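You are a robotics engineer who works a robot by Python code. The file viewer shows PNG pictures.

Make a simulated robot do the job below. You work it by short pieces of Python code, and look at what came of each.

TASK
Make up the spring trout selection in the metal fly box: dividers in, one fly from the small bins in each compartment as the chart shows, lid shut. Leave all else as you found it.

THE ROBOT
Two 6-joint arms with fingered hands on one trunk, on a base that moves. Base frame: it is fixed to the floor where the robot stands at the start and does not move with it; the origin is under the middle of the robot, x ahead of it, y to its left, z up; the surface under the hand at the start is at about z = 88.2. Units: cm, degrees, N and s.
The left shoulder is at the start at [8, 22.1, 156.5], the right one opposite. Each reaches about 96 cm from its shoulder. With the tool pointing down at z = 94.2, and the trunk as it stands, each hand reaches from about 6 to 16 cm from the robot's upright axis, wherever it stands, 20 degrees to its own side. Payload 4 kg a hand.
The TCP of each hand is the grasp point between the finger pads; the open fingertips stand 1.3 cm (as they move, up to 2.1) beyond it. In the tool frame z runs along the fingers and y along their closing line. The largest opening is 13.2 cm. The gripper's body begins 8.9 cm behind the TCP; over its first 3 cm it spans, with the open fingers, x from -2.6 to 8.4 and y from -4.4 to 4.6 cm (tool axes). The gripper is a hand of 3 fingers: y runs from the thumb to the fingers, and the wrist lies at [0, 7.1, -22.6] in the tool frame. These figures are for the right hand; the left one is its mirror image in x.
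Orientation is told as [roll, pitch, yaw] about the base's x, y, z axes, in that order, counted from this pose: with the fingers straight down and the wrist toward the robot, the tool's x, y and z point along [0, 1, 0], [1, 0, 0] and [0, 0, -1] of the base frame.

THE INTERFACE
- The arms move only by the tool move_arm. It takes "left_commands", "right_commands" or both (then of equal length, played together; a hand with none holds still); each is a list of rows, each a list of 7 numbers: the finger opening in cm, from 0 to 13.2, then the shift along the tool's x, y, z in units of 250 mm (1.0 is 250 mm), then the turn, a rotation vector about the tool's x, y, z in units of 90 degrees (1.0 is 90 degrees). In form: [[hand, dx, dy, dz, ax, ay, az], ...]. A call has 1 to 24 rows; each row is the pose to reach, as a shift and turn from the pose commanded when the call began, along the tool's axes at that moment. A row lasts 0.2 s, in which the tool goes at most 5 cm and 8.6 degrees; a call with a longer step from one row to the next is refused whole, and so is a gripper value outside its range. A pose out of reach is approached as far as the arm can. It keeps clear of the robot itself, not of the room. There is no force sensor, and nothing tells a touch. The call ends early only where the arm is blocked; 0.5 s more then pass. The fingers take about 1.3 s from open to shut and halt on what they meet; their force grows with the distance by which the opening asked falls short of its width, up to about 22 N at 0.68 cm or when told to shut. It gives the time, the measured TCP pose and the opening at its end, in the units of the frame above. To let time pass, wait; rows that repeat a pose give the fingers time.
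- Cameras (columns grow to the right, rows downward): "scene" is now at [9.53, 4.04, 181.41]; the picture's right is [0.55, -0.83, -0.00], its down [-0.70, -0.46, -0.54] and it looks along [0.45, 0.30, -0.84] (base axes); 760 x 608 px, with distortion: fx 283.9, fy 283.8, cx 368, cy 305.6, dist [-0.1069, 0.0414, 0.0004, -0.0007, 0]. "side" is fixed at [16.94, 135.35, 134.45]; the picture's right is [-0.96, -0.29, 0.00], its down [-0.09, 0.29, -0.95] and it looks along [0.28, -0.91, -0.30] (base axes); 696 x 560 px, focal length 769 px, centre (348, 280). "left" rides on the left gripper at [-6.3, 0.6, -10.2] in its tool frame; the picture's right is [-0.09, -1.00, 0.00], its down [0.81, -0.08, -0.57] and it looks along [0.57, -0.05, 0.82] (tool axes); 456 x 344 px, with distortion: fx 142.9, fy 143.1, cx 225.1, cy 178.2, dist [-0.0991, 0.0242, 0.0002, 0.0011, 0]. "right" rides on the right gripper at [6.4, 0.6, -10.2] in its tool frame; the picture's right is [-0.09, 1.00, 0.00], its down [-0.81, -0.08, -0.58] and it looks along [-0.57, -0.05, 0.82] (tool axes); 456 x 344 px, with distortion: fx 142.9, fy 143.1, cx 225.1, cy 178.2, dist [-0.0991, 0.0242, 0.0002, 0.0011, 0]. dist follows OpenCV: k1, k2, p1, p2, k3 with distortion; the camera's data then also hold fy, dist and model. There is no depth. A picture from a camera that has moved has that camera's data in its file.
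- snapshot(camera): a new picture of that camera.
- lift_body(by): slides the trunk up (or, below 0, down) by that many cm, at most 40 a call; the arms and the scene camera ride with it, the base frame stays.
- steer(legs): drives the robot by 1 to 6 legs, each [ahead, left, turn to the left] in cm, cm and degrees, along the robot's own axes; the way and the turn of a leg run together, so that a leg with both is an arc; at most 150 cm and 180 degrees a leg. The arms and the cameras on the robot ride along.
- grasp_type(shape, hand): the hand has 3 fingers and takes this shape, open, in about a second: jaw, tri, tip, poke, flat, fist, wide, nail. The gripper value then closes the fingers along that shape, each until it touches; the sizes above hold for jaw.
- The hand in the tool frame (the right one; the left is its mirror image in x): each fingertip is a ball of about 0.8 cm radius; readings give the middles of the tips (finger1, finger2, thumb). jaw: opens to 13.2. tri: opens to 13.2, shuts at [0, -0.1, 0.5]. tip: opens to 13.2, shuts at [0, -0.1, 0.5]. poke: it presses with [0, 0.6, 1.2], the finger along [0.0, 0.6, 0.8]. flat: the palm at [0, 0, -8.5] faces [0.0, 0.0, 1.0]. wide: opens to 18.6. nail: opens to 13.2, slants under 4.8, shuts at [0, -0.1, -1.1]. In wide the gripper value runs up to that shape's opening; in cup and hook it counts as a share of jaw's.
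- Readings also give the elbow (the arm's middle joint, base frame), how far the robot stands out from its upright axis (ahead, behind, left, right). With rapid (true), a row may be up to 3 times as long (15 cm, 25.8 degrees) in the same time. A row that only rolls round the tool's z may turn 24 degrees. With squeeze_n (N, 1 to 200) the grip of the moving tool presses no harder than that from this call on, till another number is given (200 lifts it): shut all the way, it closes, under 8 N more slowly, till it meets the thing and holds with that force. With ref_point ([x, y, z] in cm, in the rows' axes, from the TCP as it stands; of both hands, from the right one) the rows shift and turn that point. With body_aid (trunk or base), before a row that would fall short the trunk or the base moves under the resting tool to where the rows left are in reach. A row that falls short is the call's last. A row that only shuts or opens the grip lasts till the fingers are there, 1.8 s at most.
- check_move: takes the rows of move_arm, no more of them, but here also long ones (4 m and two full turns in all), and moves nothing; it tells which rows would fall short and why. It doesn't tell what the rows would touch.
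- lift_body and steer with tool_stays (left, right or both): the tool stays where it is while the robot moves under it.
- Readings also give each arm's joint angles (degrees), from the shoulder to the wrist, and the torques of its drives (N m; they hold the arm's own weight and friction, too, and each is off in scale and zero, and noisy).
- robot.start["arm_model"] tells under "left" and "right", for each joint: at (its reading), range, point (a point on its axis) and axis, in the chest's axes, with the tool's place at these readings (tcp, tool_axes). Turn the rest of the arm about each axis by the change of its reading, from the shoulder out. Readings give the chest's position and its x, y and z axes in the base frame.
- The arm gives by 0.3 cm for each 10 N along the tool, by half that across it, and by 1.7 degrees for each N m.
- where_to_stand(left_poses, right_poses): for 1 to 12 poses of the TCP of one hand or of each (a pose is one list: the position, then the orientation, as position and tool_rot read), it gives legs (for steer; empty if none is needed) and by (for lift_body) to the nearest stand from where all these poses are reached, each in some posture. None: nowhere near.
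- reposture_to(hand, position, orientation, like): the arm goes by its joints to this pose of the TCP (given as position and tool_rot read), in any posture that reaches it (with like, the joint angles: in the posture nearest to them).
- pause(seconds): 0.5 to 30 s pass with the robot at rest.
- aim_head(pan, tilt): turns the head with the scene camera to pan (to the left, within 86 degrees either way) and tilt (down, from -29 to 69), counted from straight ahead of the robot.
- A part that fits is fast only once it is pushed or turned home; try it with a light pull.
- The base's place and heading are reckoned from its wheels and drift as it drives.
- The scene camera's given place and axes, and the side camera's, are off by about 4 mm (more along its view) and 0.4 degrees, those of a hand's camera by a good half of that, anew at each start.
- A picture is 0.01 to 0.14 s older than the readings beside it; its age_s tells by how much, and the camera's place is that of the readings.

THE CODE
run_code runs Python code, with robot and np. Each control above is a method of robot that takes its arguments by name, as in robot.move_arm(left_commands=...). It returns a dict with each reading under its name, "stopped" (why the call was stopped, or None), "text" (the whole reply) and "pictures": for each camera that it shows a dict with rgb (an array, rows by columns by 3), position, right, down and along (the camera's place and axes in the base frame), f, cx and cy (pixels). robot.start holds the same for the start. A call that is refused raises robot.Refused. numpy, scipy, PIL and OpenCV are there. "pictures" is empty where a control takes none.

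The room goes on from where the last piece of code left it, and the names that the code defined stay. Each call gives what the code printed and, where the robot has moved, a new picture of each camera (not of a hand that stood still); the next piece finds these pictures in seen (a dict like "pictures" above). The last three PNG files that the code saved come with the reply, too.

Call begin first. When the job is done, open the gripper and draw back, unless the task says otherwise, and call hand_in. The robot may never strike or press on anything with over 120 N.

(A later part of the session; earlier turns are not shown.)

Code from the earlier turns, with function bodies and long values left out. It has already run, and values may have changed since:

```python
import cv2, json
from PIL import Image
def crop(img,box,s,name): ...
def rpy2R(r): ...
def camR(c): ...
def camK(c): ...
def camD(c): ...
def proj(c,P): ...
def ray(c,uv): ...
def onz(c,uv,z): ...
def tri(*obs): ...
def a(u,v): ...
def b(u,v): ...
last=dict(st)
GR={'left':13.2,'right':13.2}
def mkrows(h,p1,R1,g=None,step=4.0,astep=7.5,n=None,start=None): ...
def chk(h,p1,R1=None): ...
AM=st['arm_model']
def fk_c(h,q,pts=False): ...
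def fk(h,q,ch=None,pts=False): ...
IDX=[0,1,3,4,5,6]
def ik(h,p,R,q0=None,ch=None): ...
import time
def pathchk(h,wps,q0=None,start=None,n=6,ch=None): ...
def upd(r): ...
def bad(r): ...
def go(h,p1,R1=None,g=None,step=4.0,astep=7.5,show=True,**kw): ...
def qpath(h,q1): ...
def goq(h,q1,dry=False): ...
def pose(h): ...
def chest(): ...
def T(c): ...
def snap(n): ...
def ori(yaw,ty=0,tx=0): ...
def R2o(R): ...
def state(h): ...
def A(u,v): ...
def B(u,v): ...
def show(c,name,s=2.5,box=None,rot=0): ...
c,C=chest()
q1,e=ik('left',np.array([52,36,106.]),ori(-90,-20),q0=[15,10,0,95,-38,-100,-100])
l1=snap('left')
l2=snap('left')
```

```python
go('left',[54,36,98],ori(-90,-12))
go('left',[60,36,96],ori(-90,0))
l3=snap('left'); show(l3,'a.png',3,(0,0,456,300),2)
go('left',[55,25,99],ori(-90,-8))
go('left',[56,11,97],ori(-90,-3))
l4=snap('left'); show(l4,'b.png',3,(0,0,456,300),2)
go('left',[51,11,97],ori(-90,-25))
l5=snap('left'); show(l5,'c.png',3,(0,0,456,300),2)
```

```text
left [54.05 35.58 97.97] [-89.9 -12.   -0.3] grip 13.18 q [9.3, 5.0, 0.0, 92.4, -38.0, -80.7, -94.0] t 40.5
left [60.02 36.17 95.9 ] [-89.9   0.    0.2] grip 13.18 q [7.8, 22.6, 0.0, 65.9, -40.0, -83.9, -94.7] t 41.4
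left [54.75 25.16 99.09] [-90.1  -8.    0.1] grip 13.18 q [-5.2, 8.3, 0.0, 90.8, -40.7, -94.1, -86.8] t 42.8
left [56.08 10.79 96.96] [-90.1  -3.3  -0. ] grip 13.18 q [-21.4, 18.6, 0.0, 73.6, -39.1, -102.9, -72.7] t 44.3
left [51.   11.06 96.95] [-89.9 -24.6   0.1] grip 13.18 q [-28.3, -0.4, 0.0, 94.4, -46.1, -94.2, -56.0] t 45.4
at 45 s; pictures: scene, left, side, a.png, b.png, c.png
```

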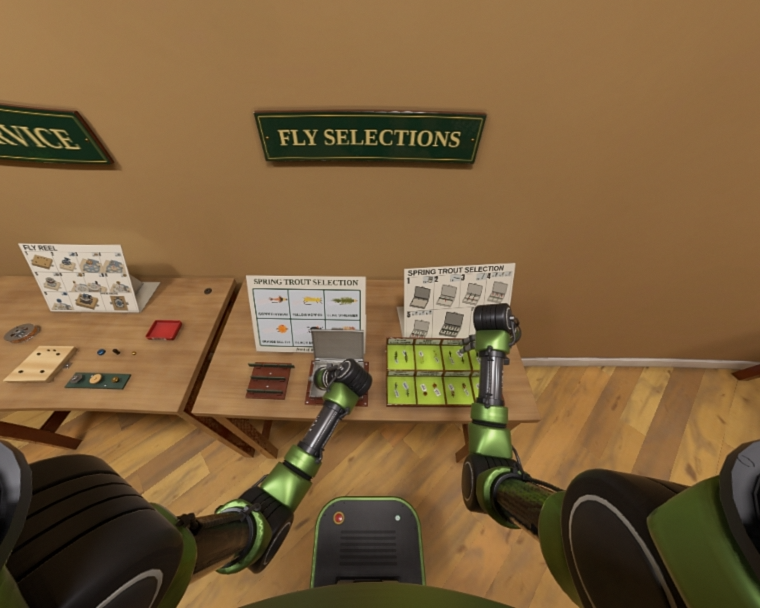

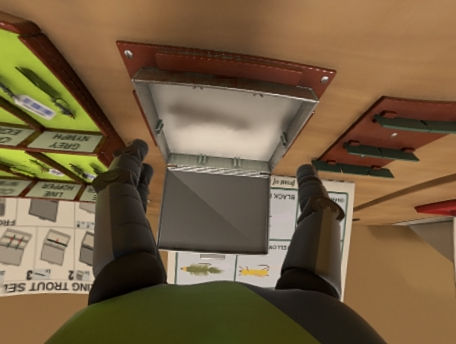

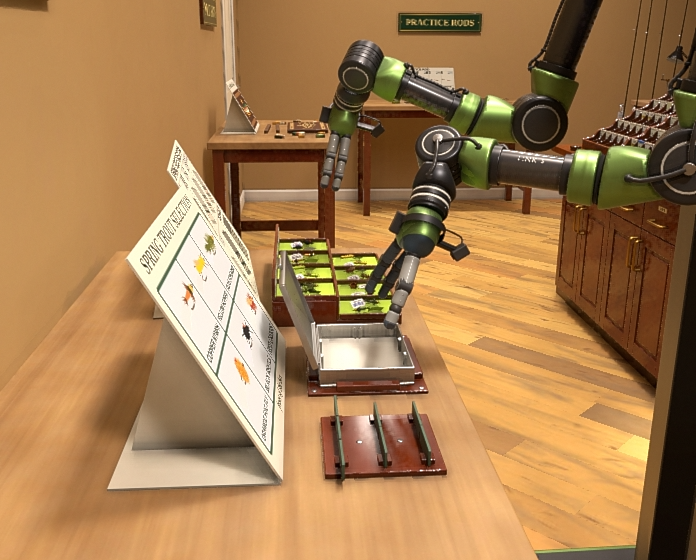

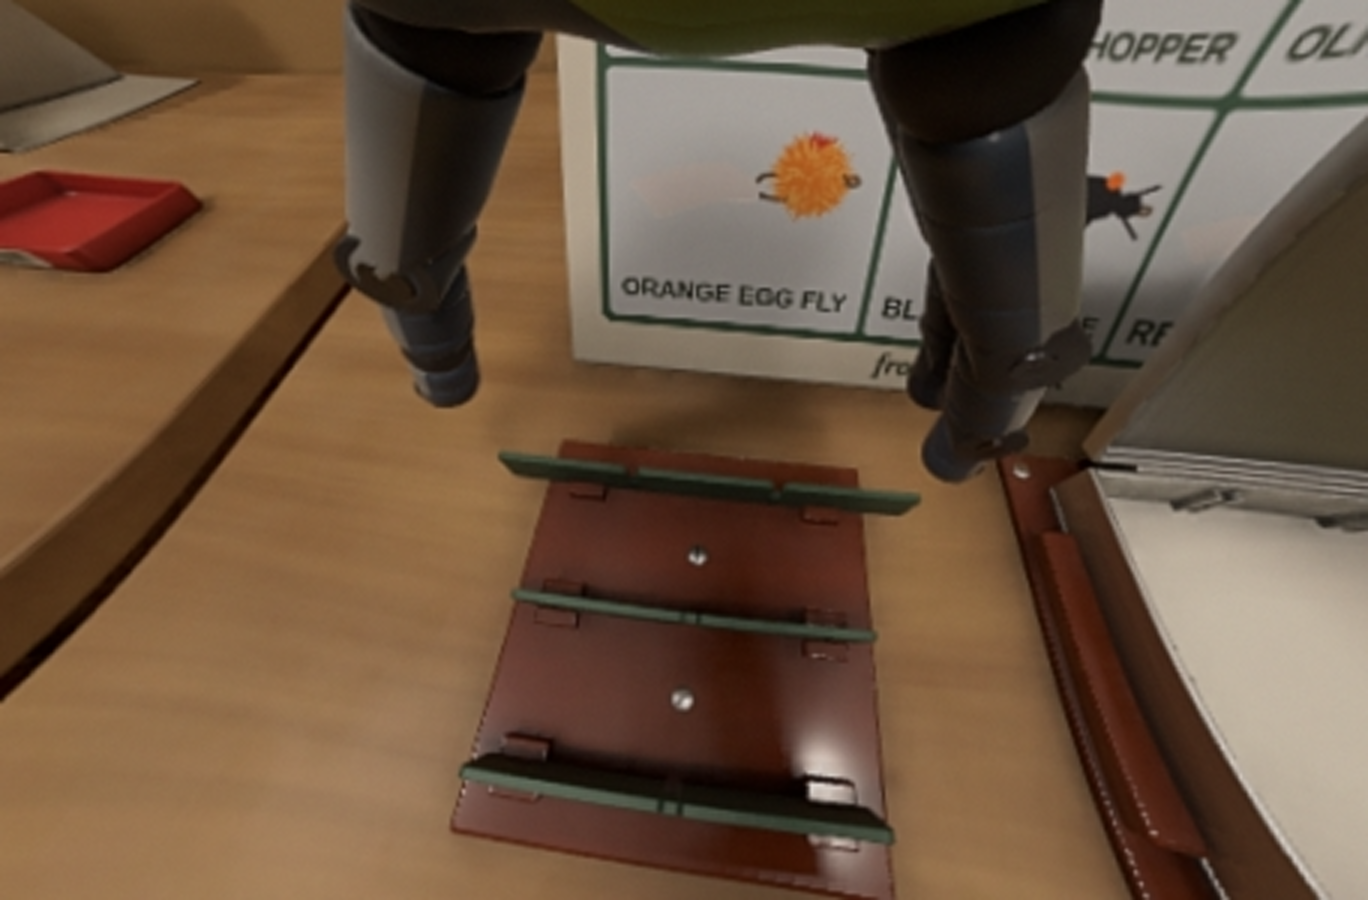

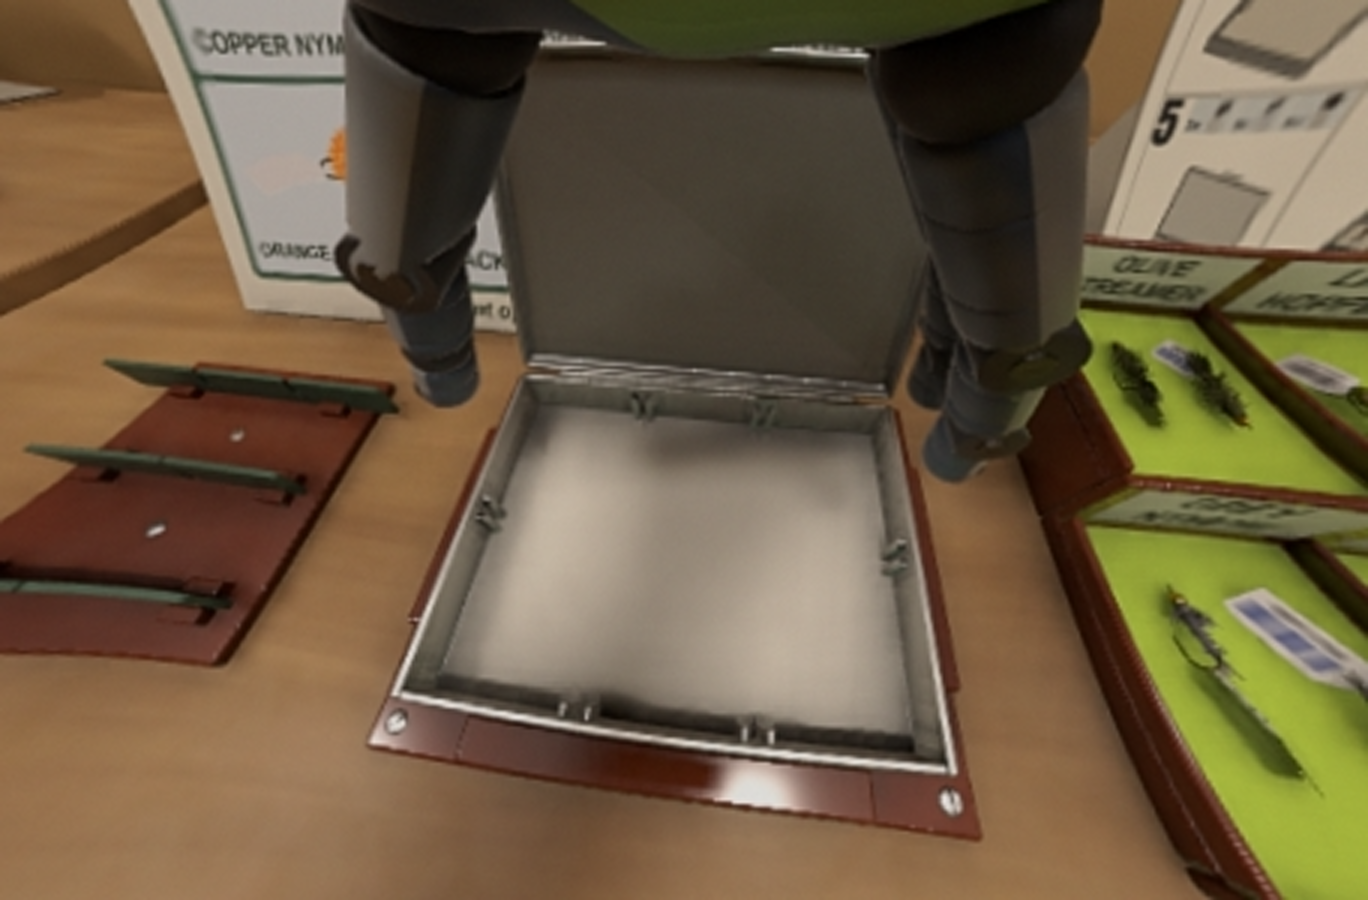

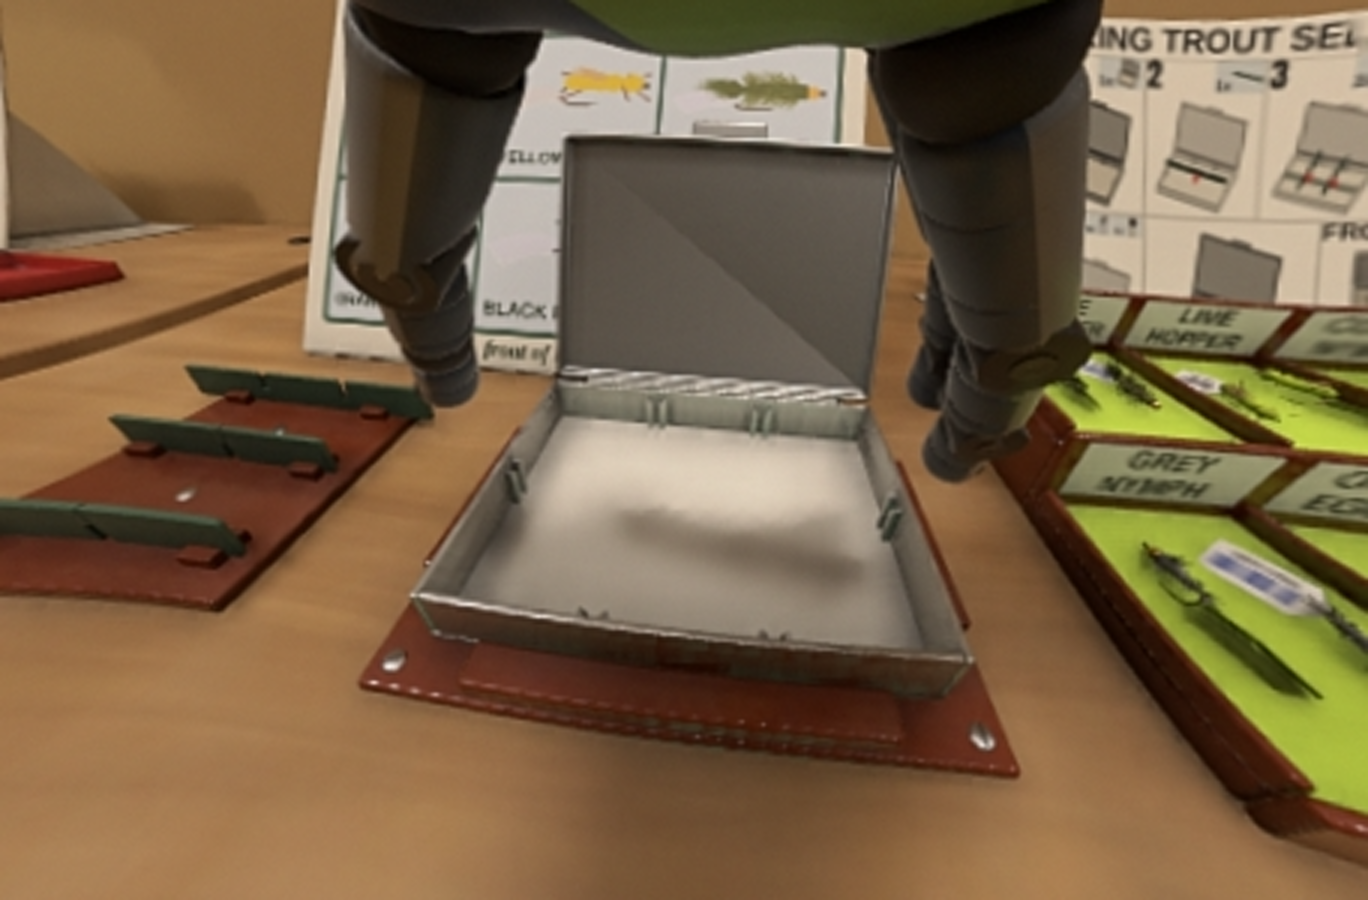

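```python
def D(U,V,s=3,box=(0,0,456,300)): return (box[2]-(U+.5)/s-.5, box[3]-(V+.5)/s-.5)
def pr(n,*o): 
    P,e=tri(*o); print(n,P,e); return P
pr('screw FL',(l4,D(396,721)),(l5,D(394,660)),(l1,D(1133,853)),(l2,D(1125,598)))
pr('screw FR',(l4,D(950,801)),(l5,D(982,737)))
pr('box FL',(l4,D(394,694)),(l5,D(412,597)),(l2,D(1163,515)),(l1,D(1220,817)))
pr('box FR',(l4,D(955,773)),(l5,D(972,660)))
pr('rack screw1',(l1,D(686,628)),(l3,D(681,700)),(l4,D(155,529)),(l5,D(184,494)))
pr('rack screw2',(l1,D(698,521)),(l3,D(697,555)),(l4,D(237,435)))
pr('d1 L',(l1,D(506,657)),(l2,D(535,449)),(l3,D(461,772)))
pr('d1 R',(l1,D(860,703)),(l2,D(864,479)),(l3,D(893,836)))
pr('d2 L',(l1,D(553,532)),(l2,D(577,397)),(l3,D(513,593)))
pr('d2 R',(l1,D(841,564)),(l2,D(836,419)),(l3,D(876,636)))
pr('d3 L',(l1,D(542,437)),(l2,D(569,361)),(l3,D(499,455)),(l4,D(104,361)),(l5,D(186,367)))
pr('d3 R',(l1,D(873,471)),(l2,D(855,384)),(l3,D(920,497)))
pr('d3 L bot',(l1,D(549,463)),(l2,D(571,392)),(l3,D(514,474)))
pr('d3 R bot',(l1,D(864,494)),(l2,D(851,414)),(l3,D(903,515)))
pr('rack FL top',(l1,D(487,725)),(l2,D(503,527)),(l3,D(451,828)))
pr('floor BL',(l4,D(540,404)),(l5,D(562,416)),(l1,D(1029,485)))
pr('floor BR',(l4,D(874,435)),(l5,D(858,440)),(l2,D(1226,430)))
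def ortho(c,u0,u1,v0,v1,z,ppc=50,grid=1,name=None,marks=None,gain=1.0):
    # picture: up = +u, left = +v
    H=int((u1-u0)*ppc); Wd=int((v1-v0)*ppc)
    U=u1-(np.arange(H)+.5)/ppc; V=v1-(np.arange(Wd)+.5)/ppc
    UU,VV=np.meshgrid(U,V,indexing='ij')
    P=np.stack([UU,VV,np.full_like(UU,z)],-1).reshape(-1,3)
    uv=fproj(c,P).reshape(H,Wd,2).astype(np.float32)
    o=cv2.remap(c['rgb'],uv[...,0],uv[...,1],cv2.INTER_CUBIC)
    if gain!=1: o=(255*(o/255.)**(1/gain)).astype(np.uint8)
    o=np.ascontiguousarray(o)
    if grid:
        for u in np.arange(np.ceil(u0/grid)*grid,u1,grid):
            y=int((u1-u)*ppc); cv2.line(o,(0,y),(12,y),(255,255,0),1); cv2.putText(o,'%g'%u,(14,y+4),0,.42,(255,255,0),1)
            for v in np.arange(np.ceil(v0/grid)*grid,v1,grid):
                x=int((v1-v)*ppc); cv2.drawMarker(o,(x,y),(0,255,255),cv2.MARKER_CROSS,5,1)
        for v in np.arange(np.ceil(v0/grid)*grid,v1,grid):
            x=int((v1-v)*ppc); cv2.line(o,(x,0),(x,12),(255,255,0),1); cv2.putText(o,'%g'%v,(x-10,26),0,.42,(255,255,0),1)
    for m in (marks or []):
        cv2.drawMarker(o,(int((v1-m[1])*ppc),int((u1-m[0])*ppc)),(255,0,0),cv2.MARKER_TILTED_CROSS,12,1)
    if name: Image.fromarray(o).save(name)
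    return o
def fproj(c,P):
    Q=(np.atleast_2d(P)-c['position'])@camR(c)
    zz=np.maximum(Q[:,2],1e-3); x=Q[:,0]/zz; y=Q[:,1]/zz
    k1,k2,p1,p2,k3=camD(c); r2=np.minimum(x*x+y*y,50)
    f=1+k1*r2+k2*r2*r2+k3*r2**3
    xd=x*f+2*p1*x*y+p2*(r2+2*x*x); yd=y*f+p1*(r2+2*y*y)+2*p2*x*y
    return np.stack([c['f']*xd+c['cx'],c.get('fy',c['f'])*yd+c['cy']],-1)
_=ortho(l4,45,65,-1,23,90.0,55,1,'a.png')
_=ortho(l3,47,63,25,47,89.6,55,1,'b.png')
```

```text
screw FL [46.79 20.65 87.46] [1.3, 1.4, 0.8, 0.6]
screw FR [46.49  0.74 87.28] [1.0, 1.0]
box FL [47.75 19.61 90.17] [1.8, 1.6, 1.3, 0.6]
box FR [47.51  1.78 90.14] [1.2, 1.1]
rack screw1 [52.07 35.75 87.6 ] [0.7, 0.4, 1.2, 1.1]
rack screw2 [57.14 35.64 87.53] [0.6, 0.3, 0.5]
d1 L [49.73 42.01 89.8 ] [0.0, 0.4, 0.6]
d1 R [49.54 29.51 89.8 ] [0.4, 0.1, 0.4]
d2 L [54.72 41.93 89.76] [0.5, 0.1, 0.5]
d2 R [54.52 29.39 89.76] [0.2, 0.2, 0.1]
d3 L [59.75 44.17 89.72] [0.8, 0.4, 0.4, 0.5, 0.8]
d3 R [59.55 26.98 89.7 ] [0.2, 0.2, 0.1]
d3 L bot [59.71 44.16 87.71] [0.1, 0.6, 0.8]
d3 R bot [59.38 26.92 87.84] [0.2, 0.2, 0.2]
rack FL top [47.89 42.7  87.5 ] [0.5, 0.6, 1.1]
floor BL [59.57 18.46 89.17] [2.1, 2.6, 1.1]
floor BR [60.45  1.73 88.01] [1.3, 0.7, 0.8]
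at 45 s; pictures: a.png, b.png
```

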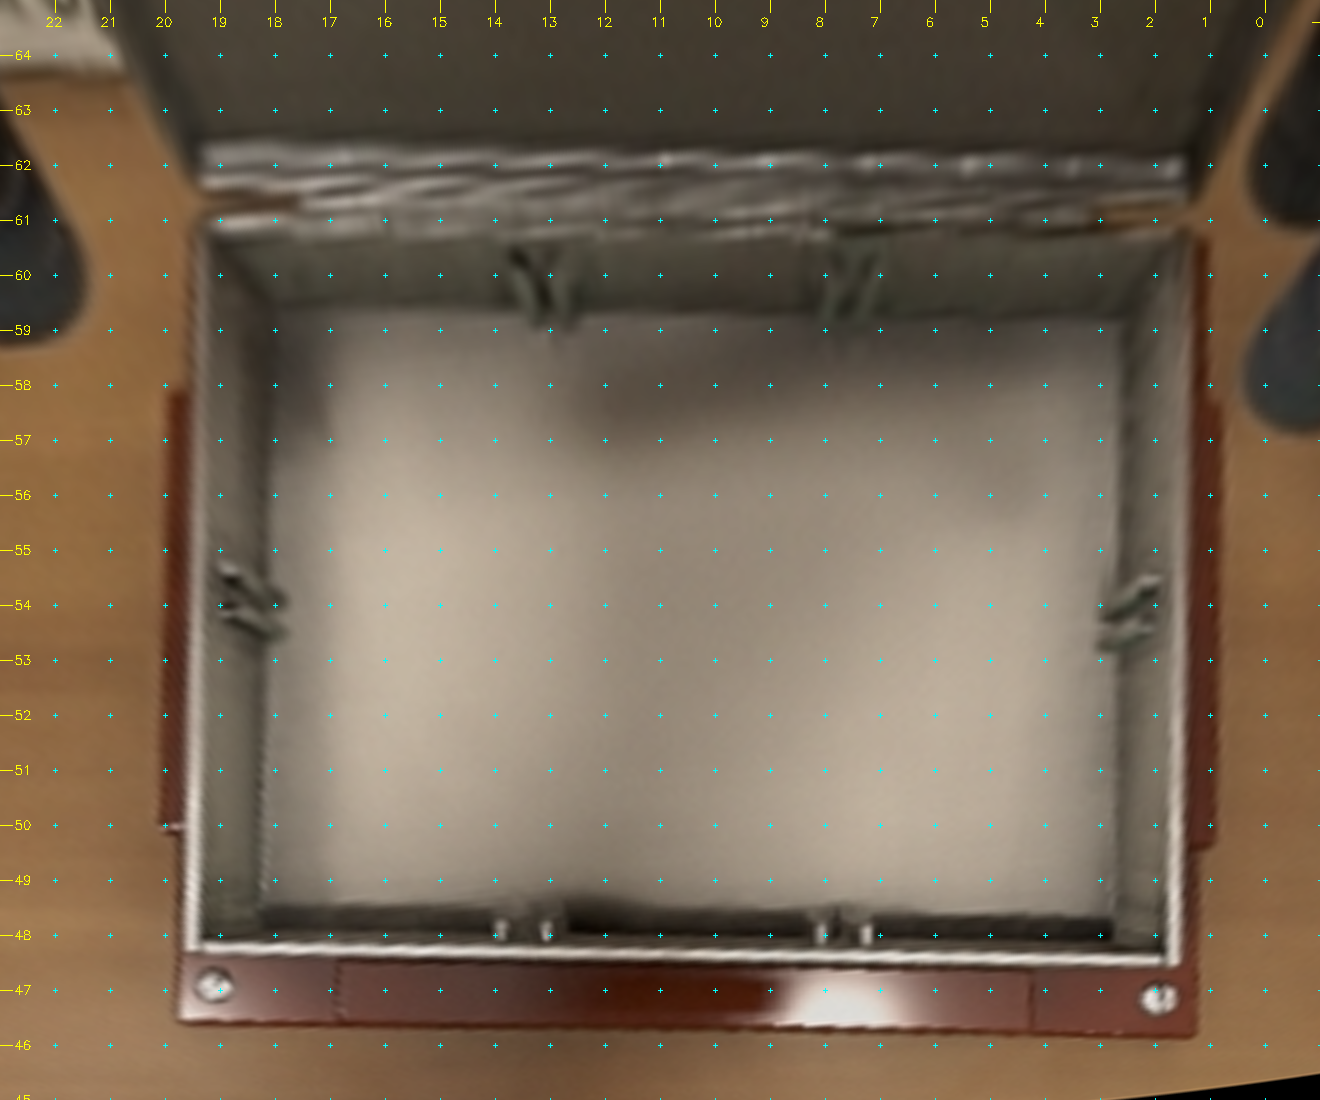

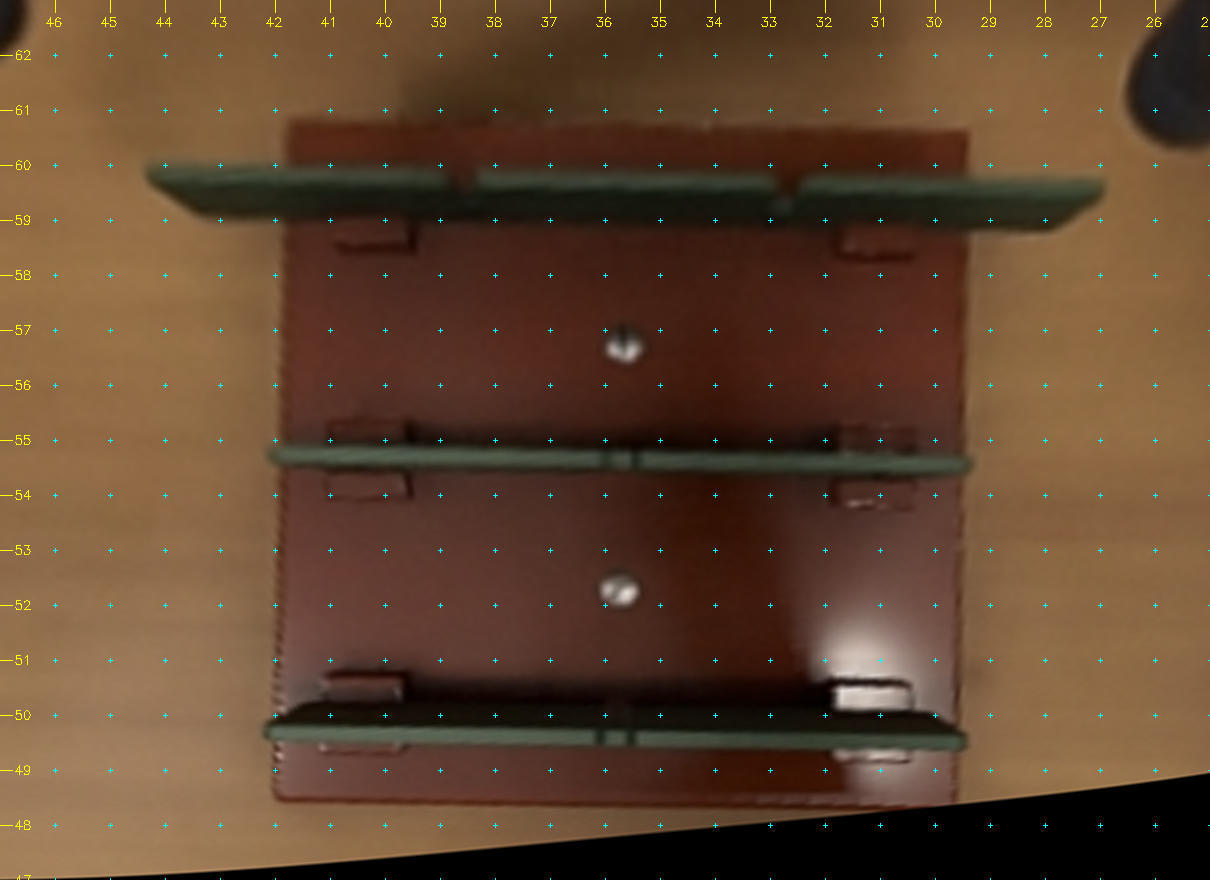

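```python
c,C=chest()
def margin(q): 
    rg=np.array(AM['left']['range']); m=np.minimum(q-rg[:,0],rg[:,1]-q); m[3]=q[3]-25; return m[IDX].min()
PS=[((49.6,35.7,89),-181),((49.6,35.7,95),-181),((59.6,35.6,89),-181),((59.6,35.6,95),-181),((54.2,10.5,89),-181),((54.2,10.5,95),-181),((54.2,7.6,89),-91),((54.2,7.6,94),-91),((54.2,13.5,94),-91)]
t=time.time()
for left in [19,21,23]:
  for fw in [0,4]:
    for dz in [-2,-6]:
        ch=(c+[fw,left,dz],C); ms=[]
        for P,y in PS:
            q,e=ik('left',np.array(P,float),ori(y),q0=[-20,15,0,70,-20,-60,-150 if y<-100 else -60],ch=ch)
            ms.append(round(margin(q)-10*e))
        print(left,fw,dz,ms)
print(time.time()-t)
```

```text
19 0 -2 [2, 1, 0, -4, 36, 35, -36, -13, 11]
19 0 -6 [1, 0, -2, -6, 37, 32, -18, 8, 4]
19 4 -2 [3, 2, 1, -2, 43, 37, -16, 9, 5]
19 4 -6 [2, 1, -1, -4, 39, 34, 11, 1, -3]
21 0 -2 [6, 4, 4, 2, 32, 37, -45, -23, 12]
21 0 -6 [5, 3, 2, 1, 39, 34, -27, 4, 5]
21 4 -2 [8, 6, 4, 3, 41, 39, -26, 8, 6]
21 4 -6 [7, 5, 3, 2, 41, 36, 3, 3, -2]
23 0 -2 [10, 8, 7, 5, 28, 40, -54, -32, 6]
23 0 -6 [9, 7, 6, 4, 38, 36, -36, -16, 6]
23 4 -2 [13, 10, 8, 6, 37, 41, -35, -9, 7]
23 4 -6 [11, 9, 7, 5, 43, 38, -17, 5, 0]
7.7329254150390625
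at 45 s; pictures: none, as the robot has not moved
```

```python
go('right',[44,-56,112],ori(70,-20))
go('left',[50,11,104],ori(-110,-12),g=3.4)
r=upd(robot.steer(legs=[[2,26,0]]))
r=upd(robot.lift_body(by=-4)); print(r['text'])
state('left'); print(chest()[0])
pathchk('left',[([53,36,99],ori(-180.8)),([59.6,35.6,95],ori(-180.8)),([59.6,35.6,89],ori(-180.8)),([54.2,10.5,96],ori(-180.8)),([54.2,10.5,89],ori(-180.8))])
```

```text
right [ 44.   -55.78 112.16] [ 69.5 -20.   -0.5] grip 13.17 q [41.2, 8.4, 0.0, 112.5, -25.1, -91.5, -111.5] t 48.1
left [ 50.23  11.13 103.87] [-110.1  -12.1   -0.3] grip 3.09 q [-26.4, 2.0, 0.0, 105.0, -45.4, -98.0, -89.7] t 50.4
clock: 53.9
left_position: [34.93, 53.79, 99.86]
left_tool_rot: [11.5, 3.9, -87.8]
left_grip_width: 3.44
left_shape: jaw
left_fingertips: [[-1.19, 2.5, 0.49], [1.18, 2.46, 0.51], [0.01, -2.63, 0.38]]
left_joint angles: [-26.2, 1.9, 0.0, 105.2, -45.4, -97.9, -89.9]
left_joint torques: [-0.54, 9.33, 0.44, 6.67, -0.49, 0.18, 0.12]
left_elbow: [-3.23, 47.65, 115.37]
right_position: [54.21, -10.75, 108.3]
right_tool_rot: [-18.9, -6.5, 92.7]
right_grip_width: 13.17
right_shape: jaw
right_fingertips: [[1.19, 7.42, 0.49], [-1.14, 7.39, 0.54], [-0.02, -7.48, 0.36]]
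right_joint angles: [41.2, 8.4, 0.0, 112.7, -25.1, -91.7, -111.6]
right_joint torques: [1.43, 17.31, -0.89, 5.0, -0.18, 0.68, -0.04]
right_elbow: [17.13, 4.21, 116.19]
trunk travel left (down, up): [-77.8, 6.2]
robot x, y, heading: [-7.47, 24.45, 21.9]
stands out: [52.6, 29.0, 31.5, 64.1]
chest position: [-7.1, 24.55, 152.47]
chest axes: [[0.9283, 0.3717, -0.0022], [-0.3717, 0.9283, 0.0013], [0.0025, -0.0004, 1.0]]
head pan, tilt: [0.0, 49.9]
left [52.41 36.97 99.86] [-110.   -12.1   -0.2] grip 3.44 q [-26.2, 1.9, 0.0, 105.2, -45.4, -97.9, -89.9] t 53.9
[  2.52  25.43 152.47]
[53. 36. 99.] [179.   0.  -0.] err 0.0 q [ -18.    0.    0.  107.  -11.  -69. -163.] j5 range -91.0 -69.0
[59.6 35.6 95. ] [179.   0.  -0.] err 0.0 q [ -16.    9.    0.   89.  -11.  -60. -163.] j5 range -67.0 -60.0
[59.6 35.6 89. ] [179.   0.  -0.] err 0.0 q [ -16.   10.    0.   79.  -12.  -50. -161.] j5 range -58.0 -50.0
[54.2 10.5 96. ] [179.   0.  -0.] err 0.0 q [ -45.   23.    0.   72.  -29.  -67. -131.] j5 range -67.0 -53.0
[54.2 10.5 89. ] [179.   0.  -0.] err 0.0 q [ -45.   24.    0.   58.  -33.  -56. -124.] j5 range -65.0 -56.0
at 54 s; pictures: scene, right, left, side
```

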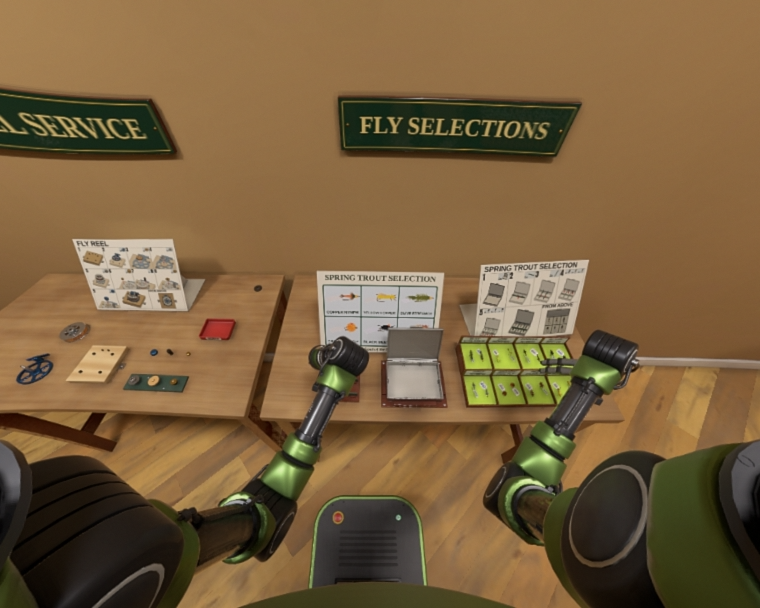

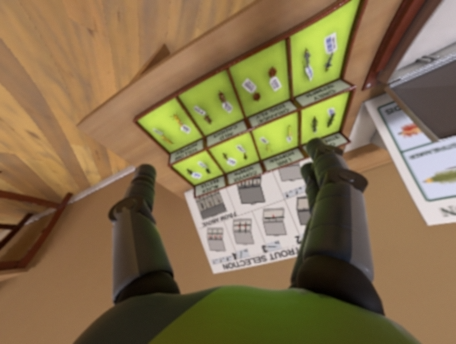

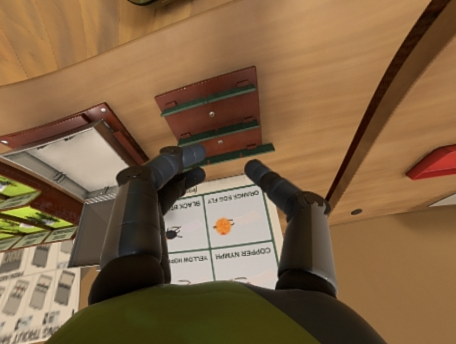

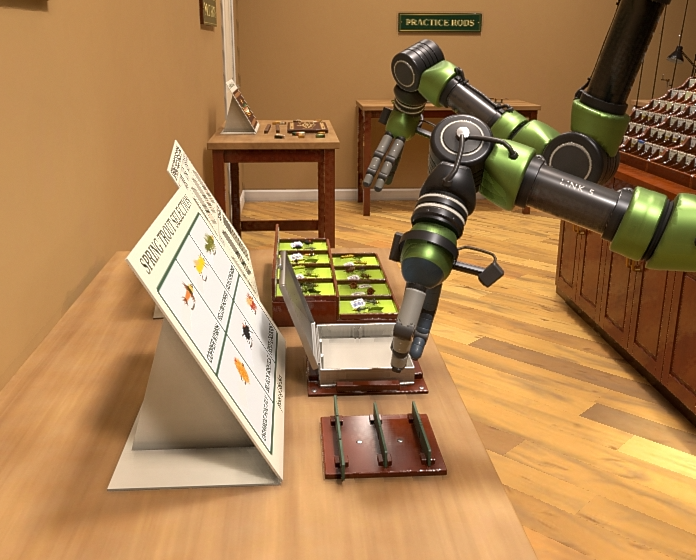

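```python
go('left',[53,36,99],ori(-180.8))
go('left',[59.6,35.6,94],ori(-180.8),g=2.4)
l6=snap('left'); s6=snap('side')
show(l6,'a.png',3)
show(s6,'b.png',4,(270,250,470,500))
_=ortho(l6,47,63,25,47,89.75,55,1,'c.png')
print(last['left_fingertips'])
```

```text
left [52.86 36.07 98.98] [178.9   0.1  -0.1] grip 3.44 q [-17.8, -0.5, 0.0, 107.8, -11.4, -68.9, -162.7] t 56.4
left [59.53 35.72 94.05] [179.5   0.1  -0.1] grip 2.25 q [-15.7, 8.7, 0.0, 88.6, -11.3, -58.9, -162.3] t 57.6
[[-1.16, 2.0, 0.54], [1.19, 1.9, 0.54], [0.03, -1.97, 0.4]]
at 58 s; pictures: scene, left, side, a.png, b.png, c.png
```

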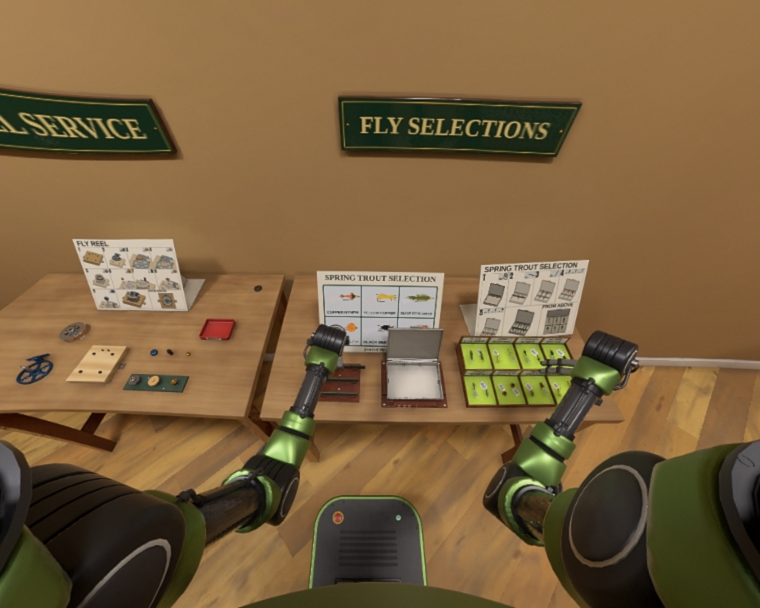

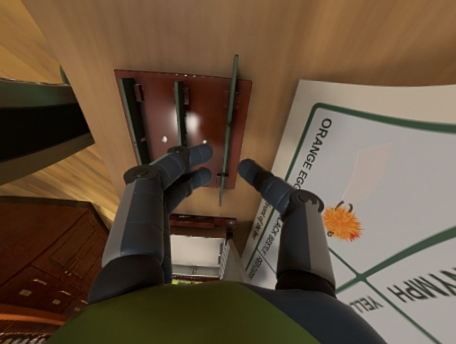

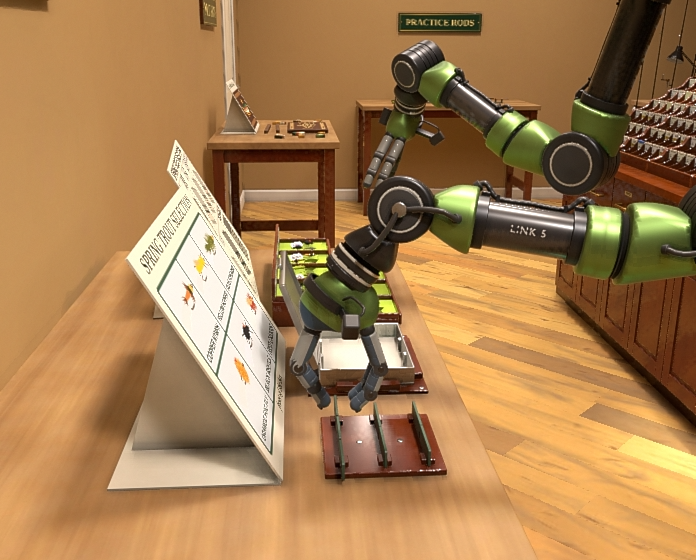

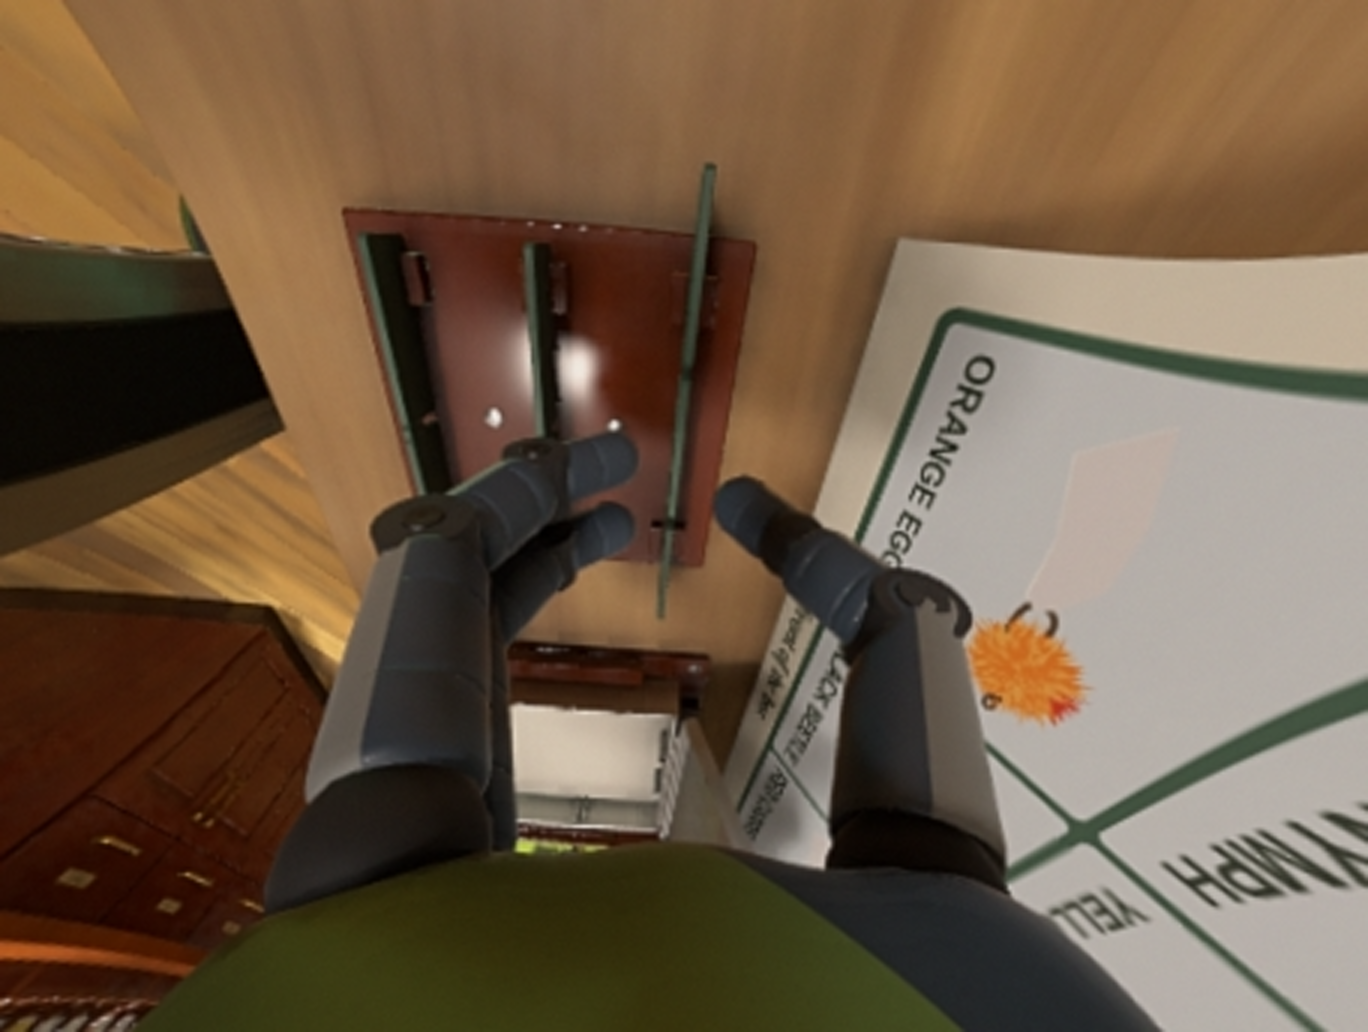

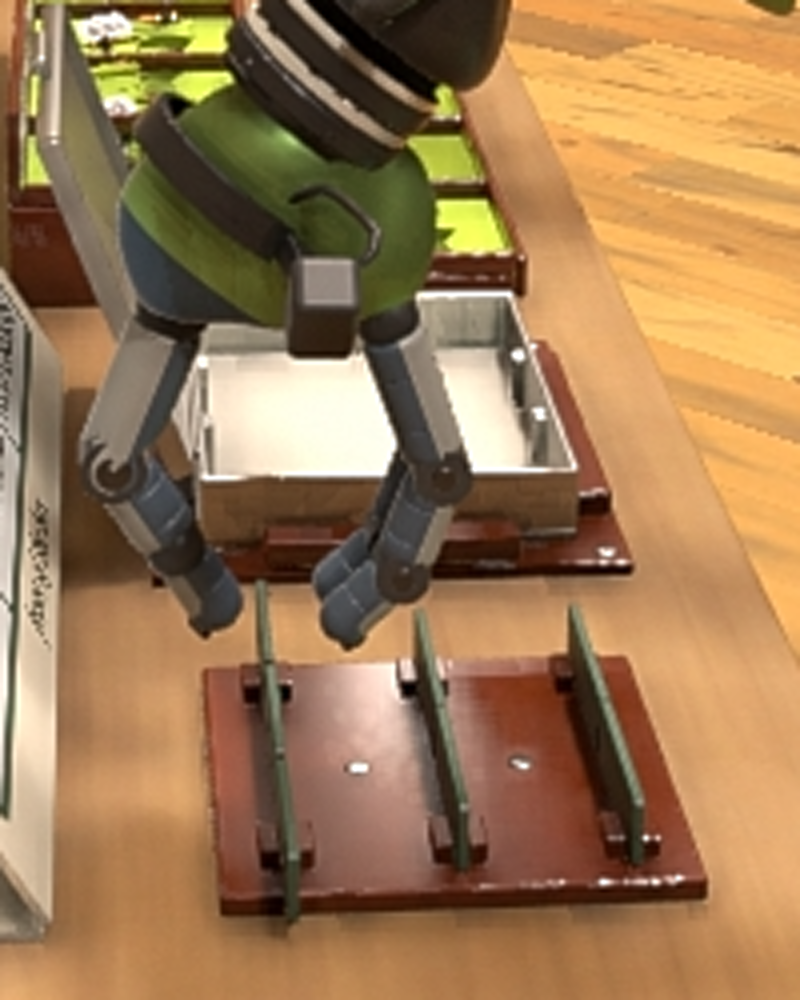

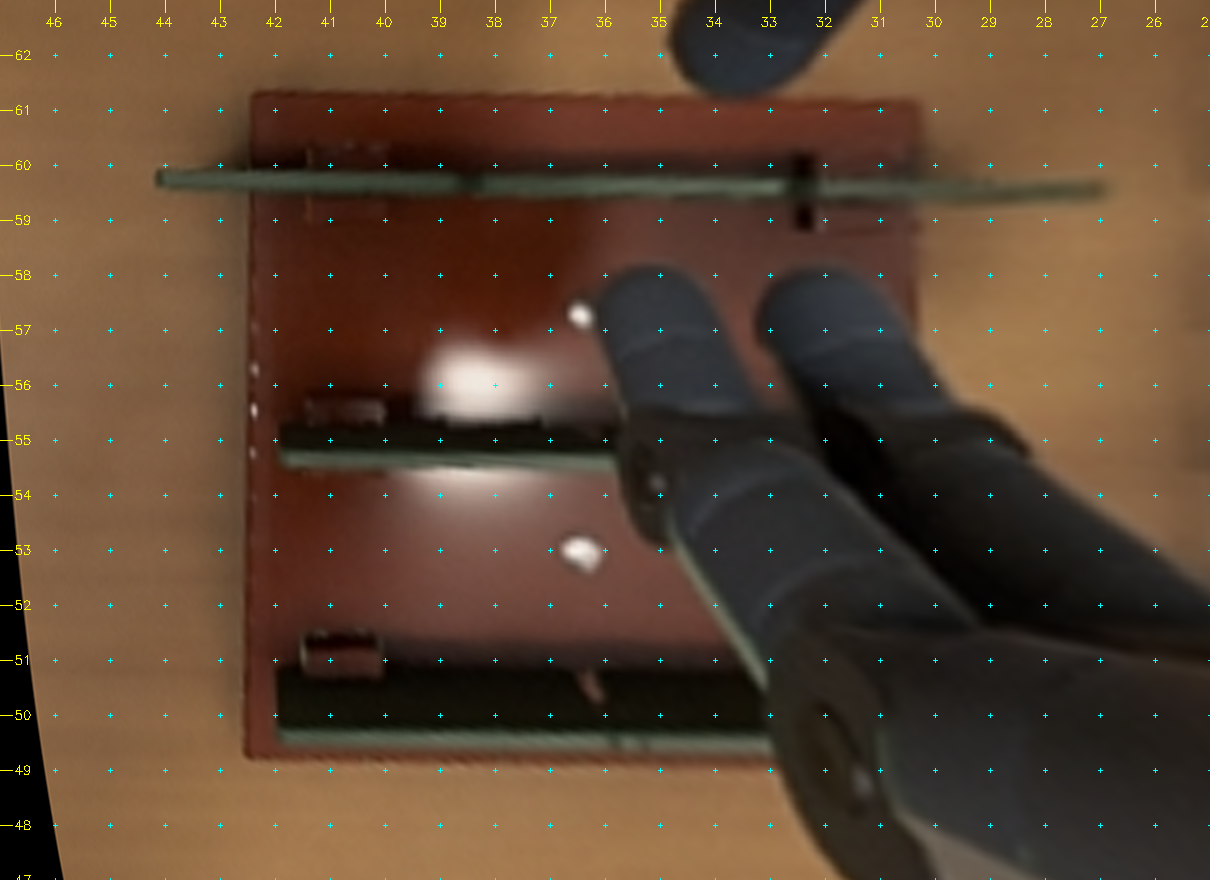

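```python
def rel(h,d=(0,0,0),rot=(0,0,0),n=None,g=None,step=1.0,hold=0,show=True,**kw):
    # shift d and turn rot (rotation vector, degrees) in bench axes, from the commanded pose
    p,R=pose(h)
    if g is not None: GR[h]=g
    dt=R.T@np.array(d,float); rv=R.T@np.array(rot,float)
    if n is None: n=int(max(1,np.ceil(np.linalg.norm(dt)/step),np.ceil(np.linalg.norm(rv)/6)))
    rows=[[float(GR[h])]+list(map(float,dt*i/n/25))+list(map(float,rv*i/n/90)) for i in range(1,n+1)]
    rows+= [rows[-1]]*hold
    r=upd(robot.move_arm(**{h+'_commands':rows},**kw))
    if show: state(h)
    if bad(r): raise RuntimeError('move fell short')
    return r
go('left',[54.2,30,95],ori(-180.8))
go('left',[54.2,10.5,95],ori(-180.8))
go('left',[54.2,10.5,92.5],ori(-180.8))
l7=snap('left'); s7=snap('side')
show(l7,'a.png',3)
_=ortho(l7,45,65,-1,23,90.15,55,1,'b.png')
show(s7,'c.png',6,(290,280,440,410))
```

```text
left [54.44 29.82 94.91] [179.3  -0.2   0.2] grip 2.29 q [-25.8, 4.3, 0.0, 95.5, -17.9, -63.5, -152.3] t 58.7
left [54.18 10.46 95.04] [179.3  -0.2   0.2] grip 2.29 q [-45.3, 22.0, 0.0, 71.7, -29.8, -65.8, -129.9] t 60.3
left [54.05 10.59 92.5 ] [179.2   0.4  -0.3] grip 2.29 q [-45.0, 22.4, 0.0, 67.1, -29.9, -62.0, -127.9] t 61.1
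at 61 s; pictures: scene, left, side, a.png, b.png, c.png
```

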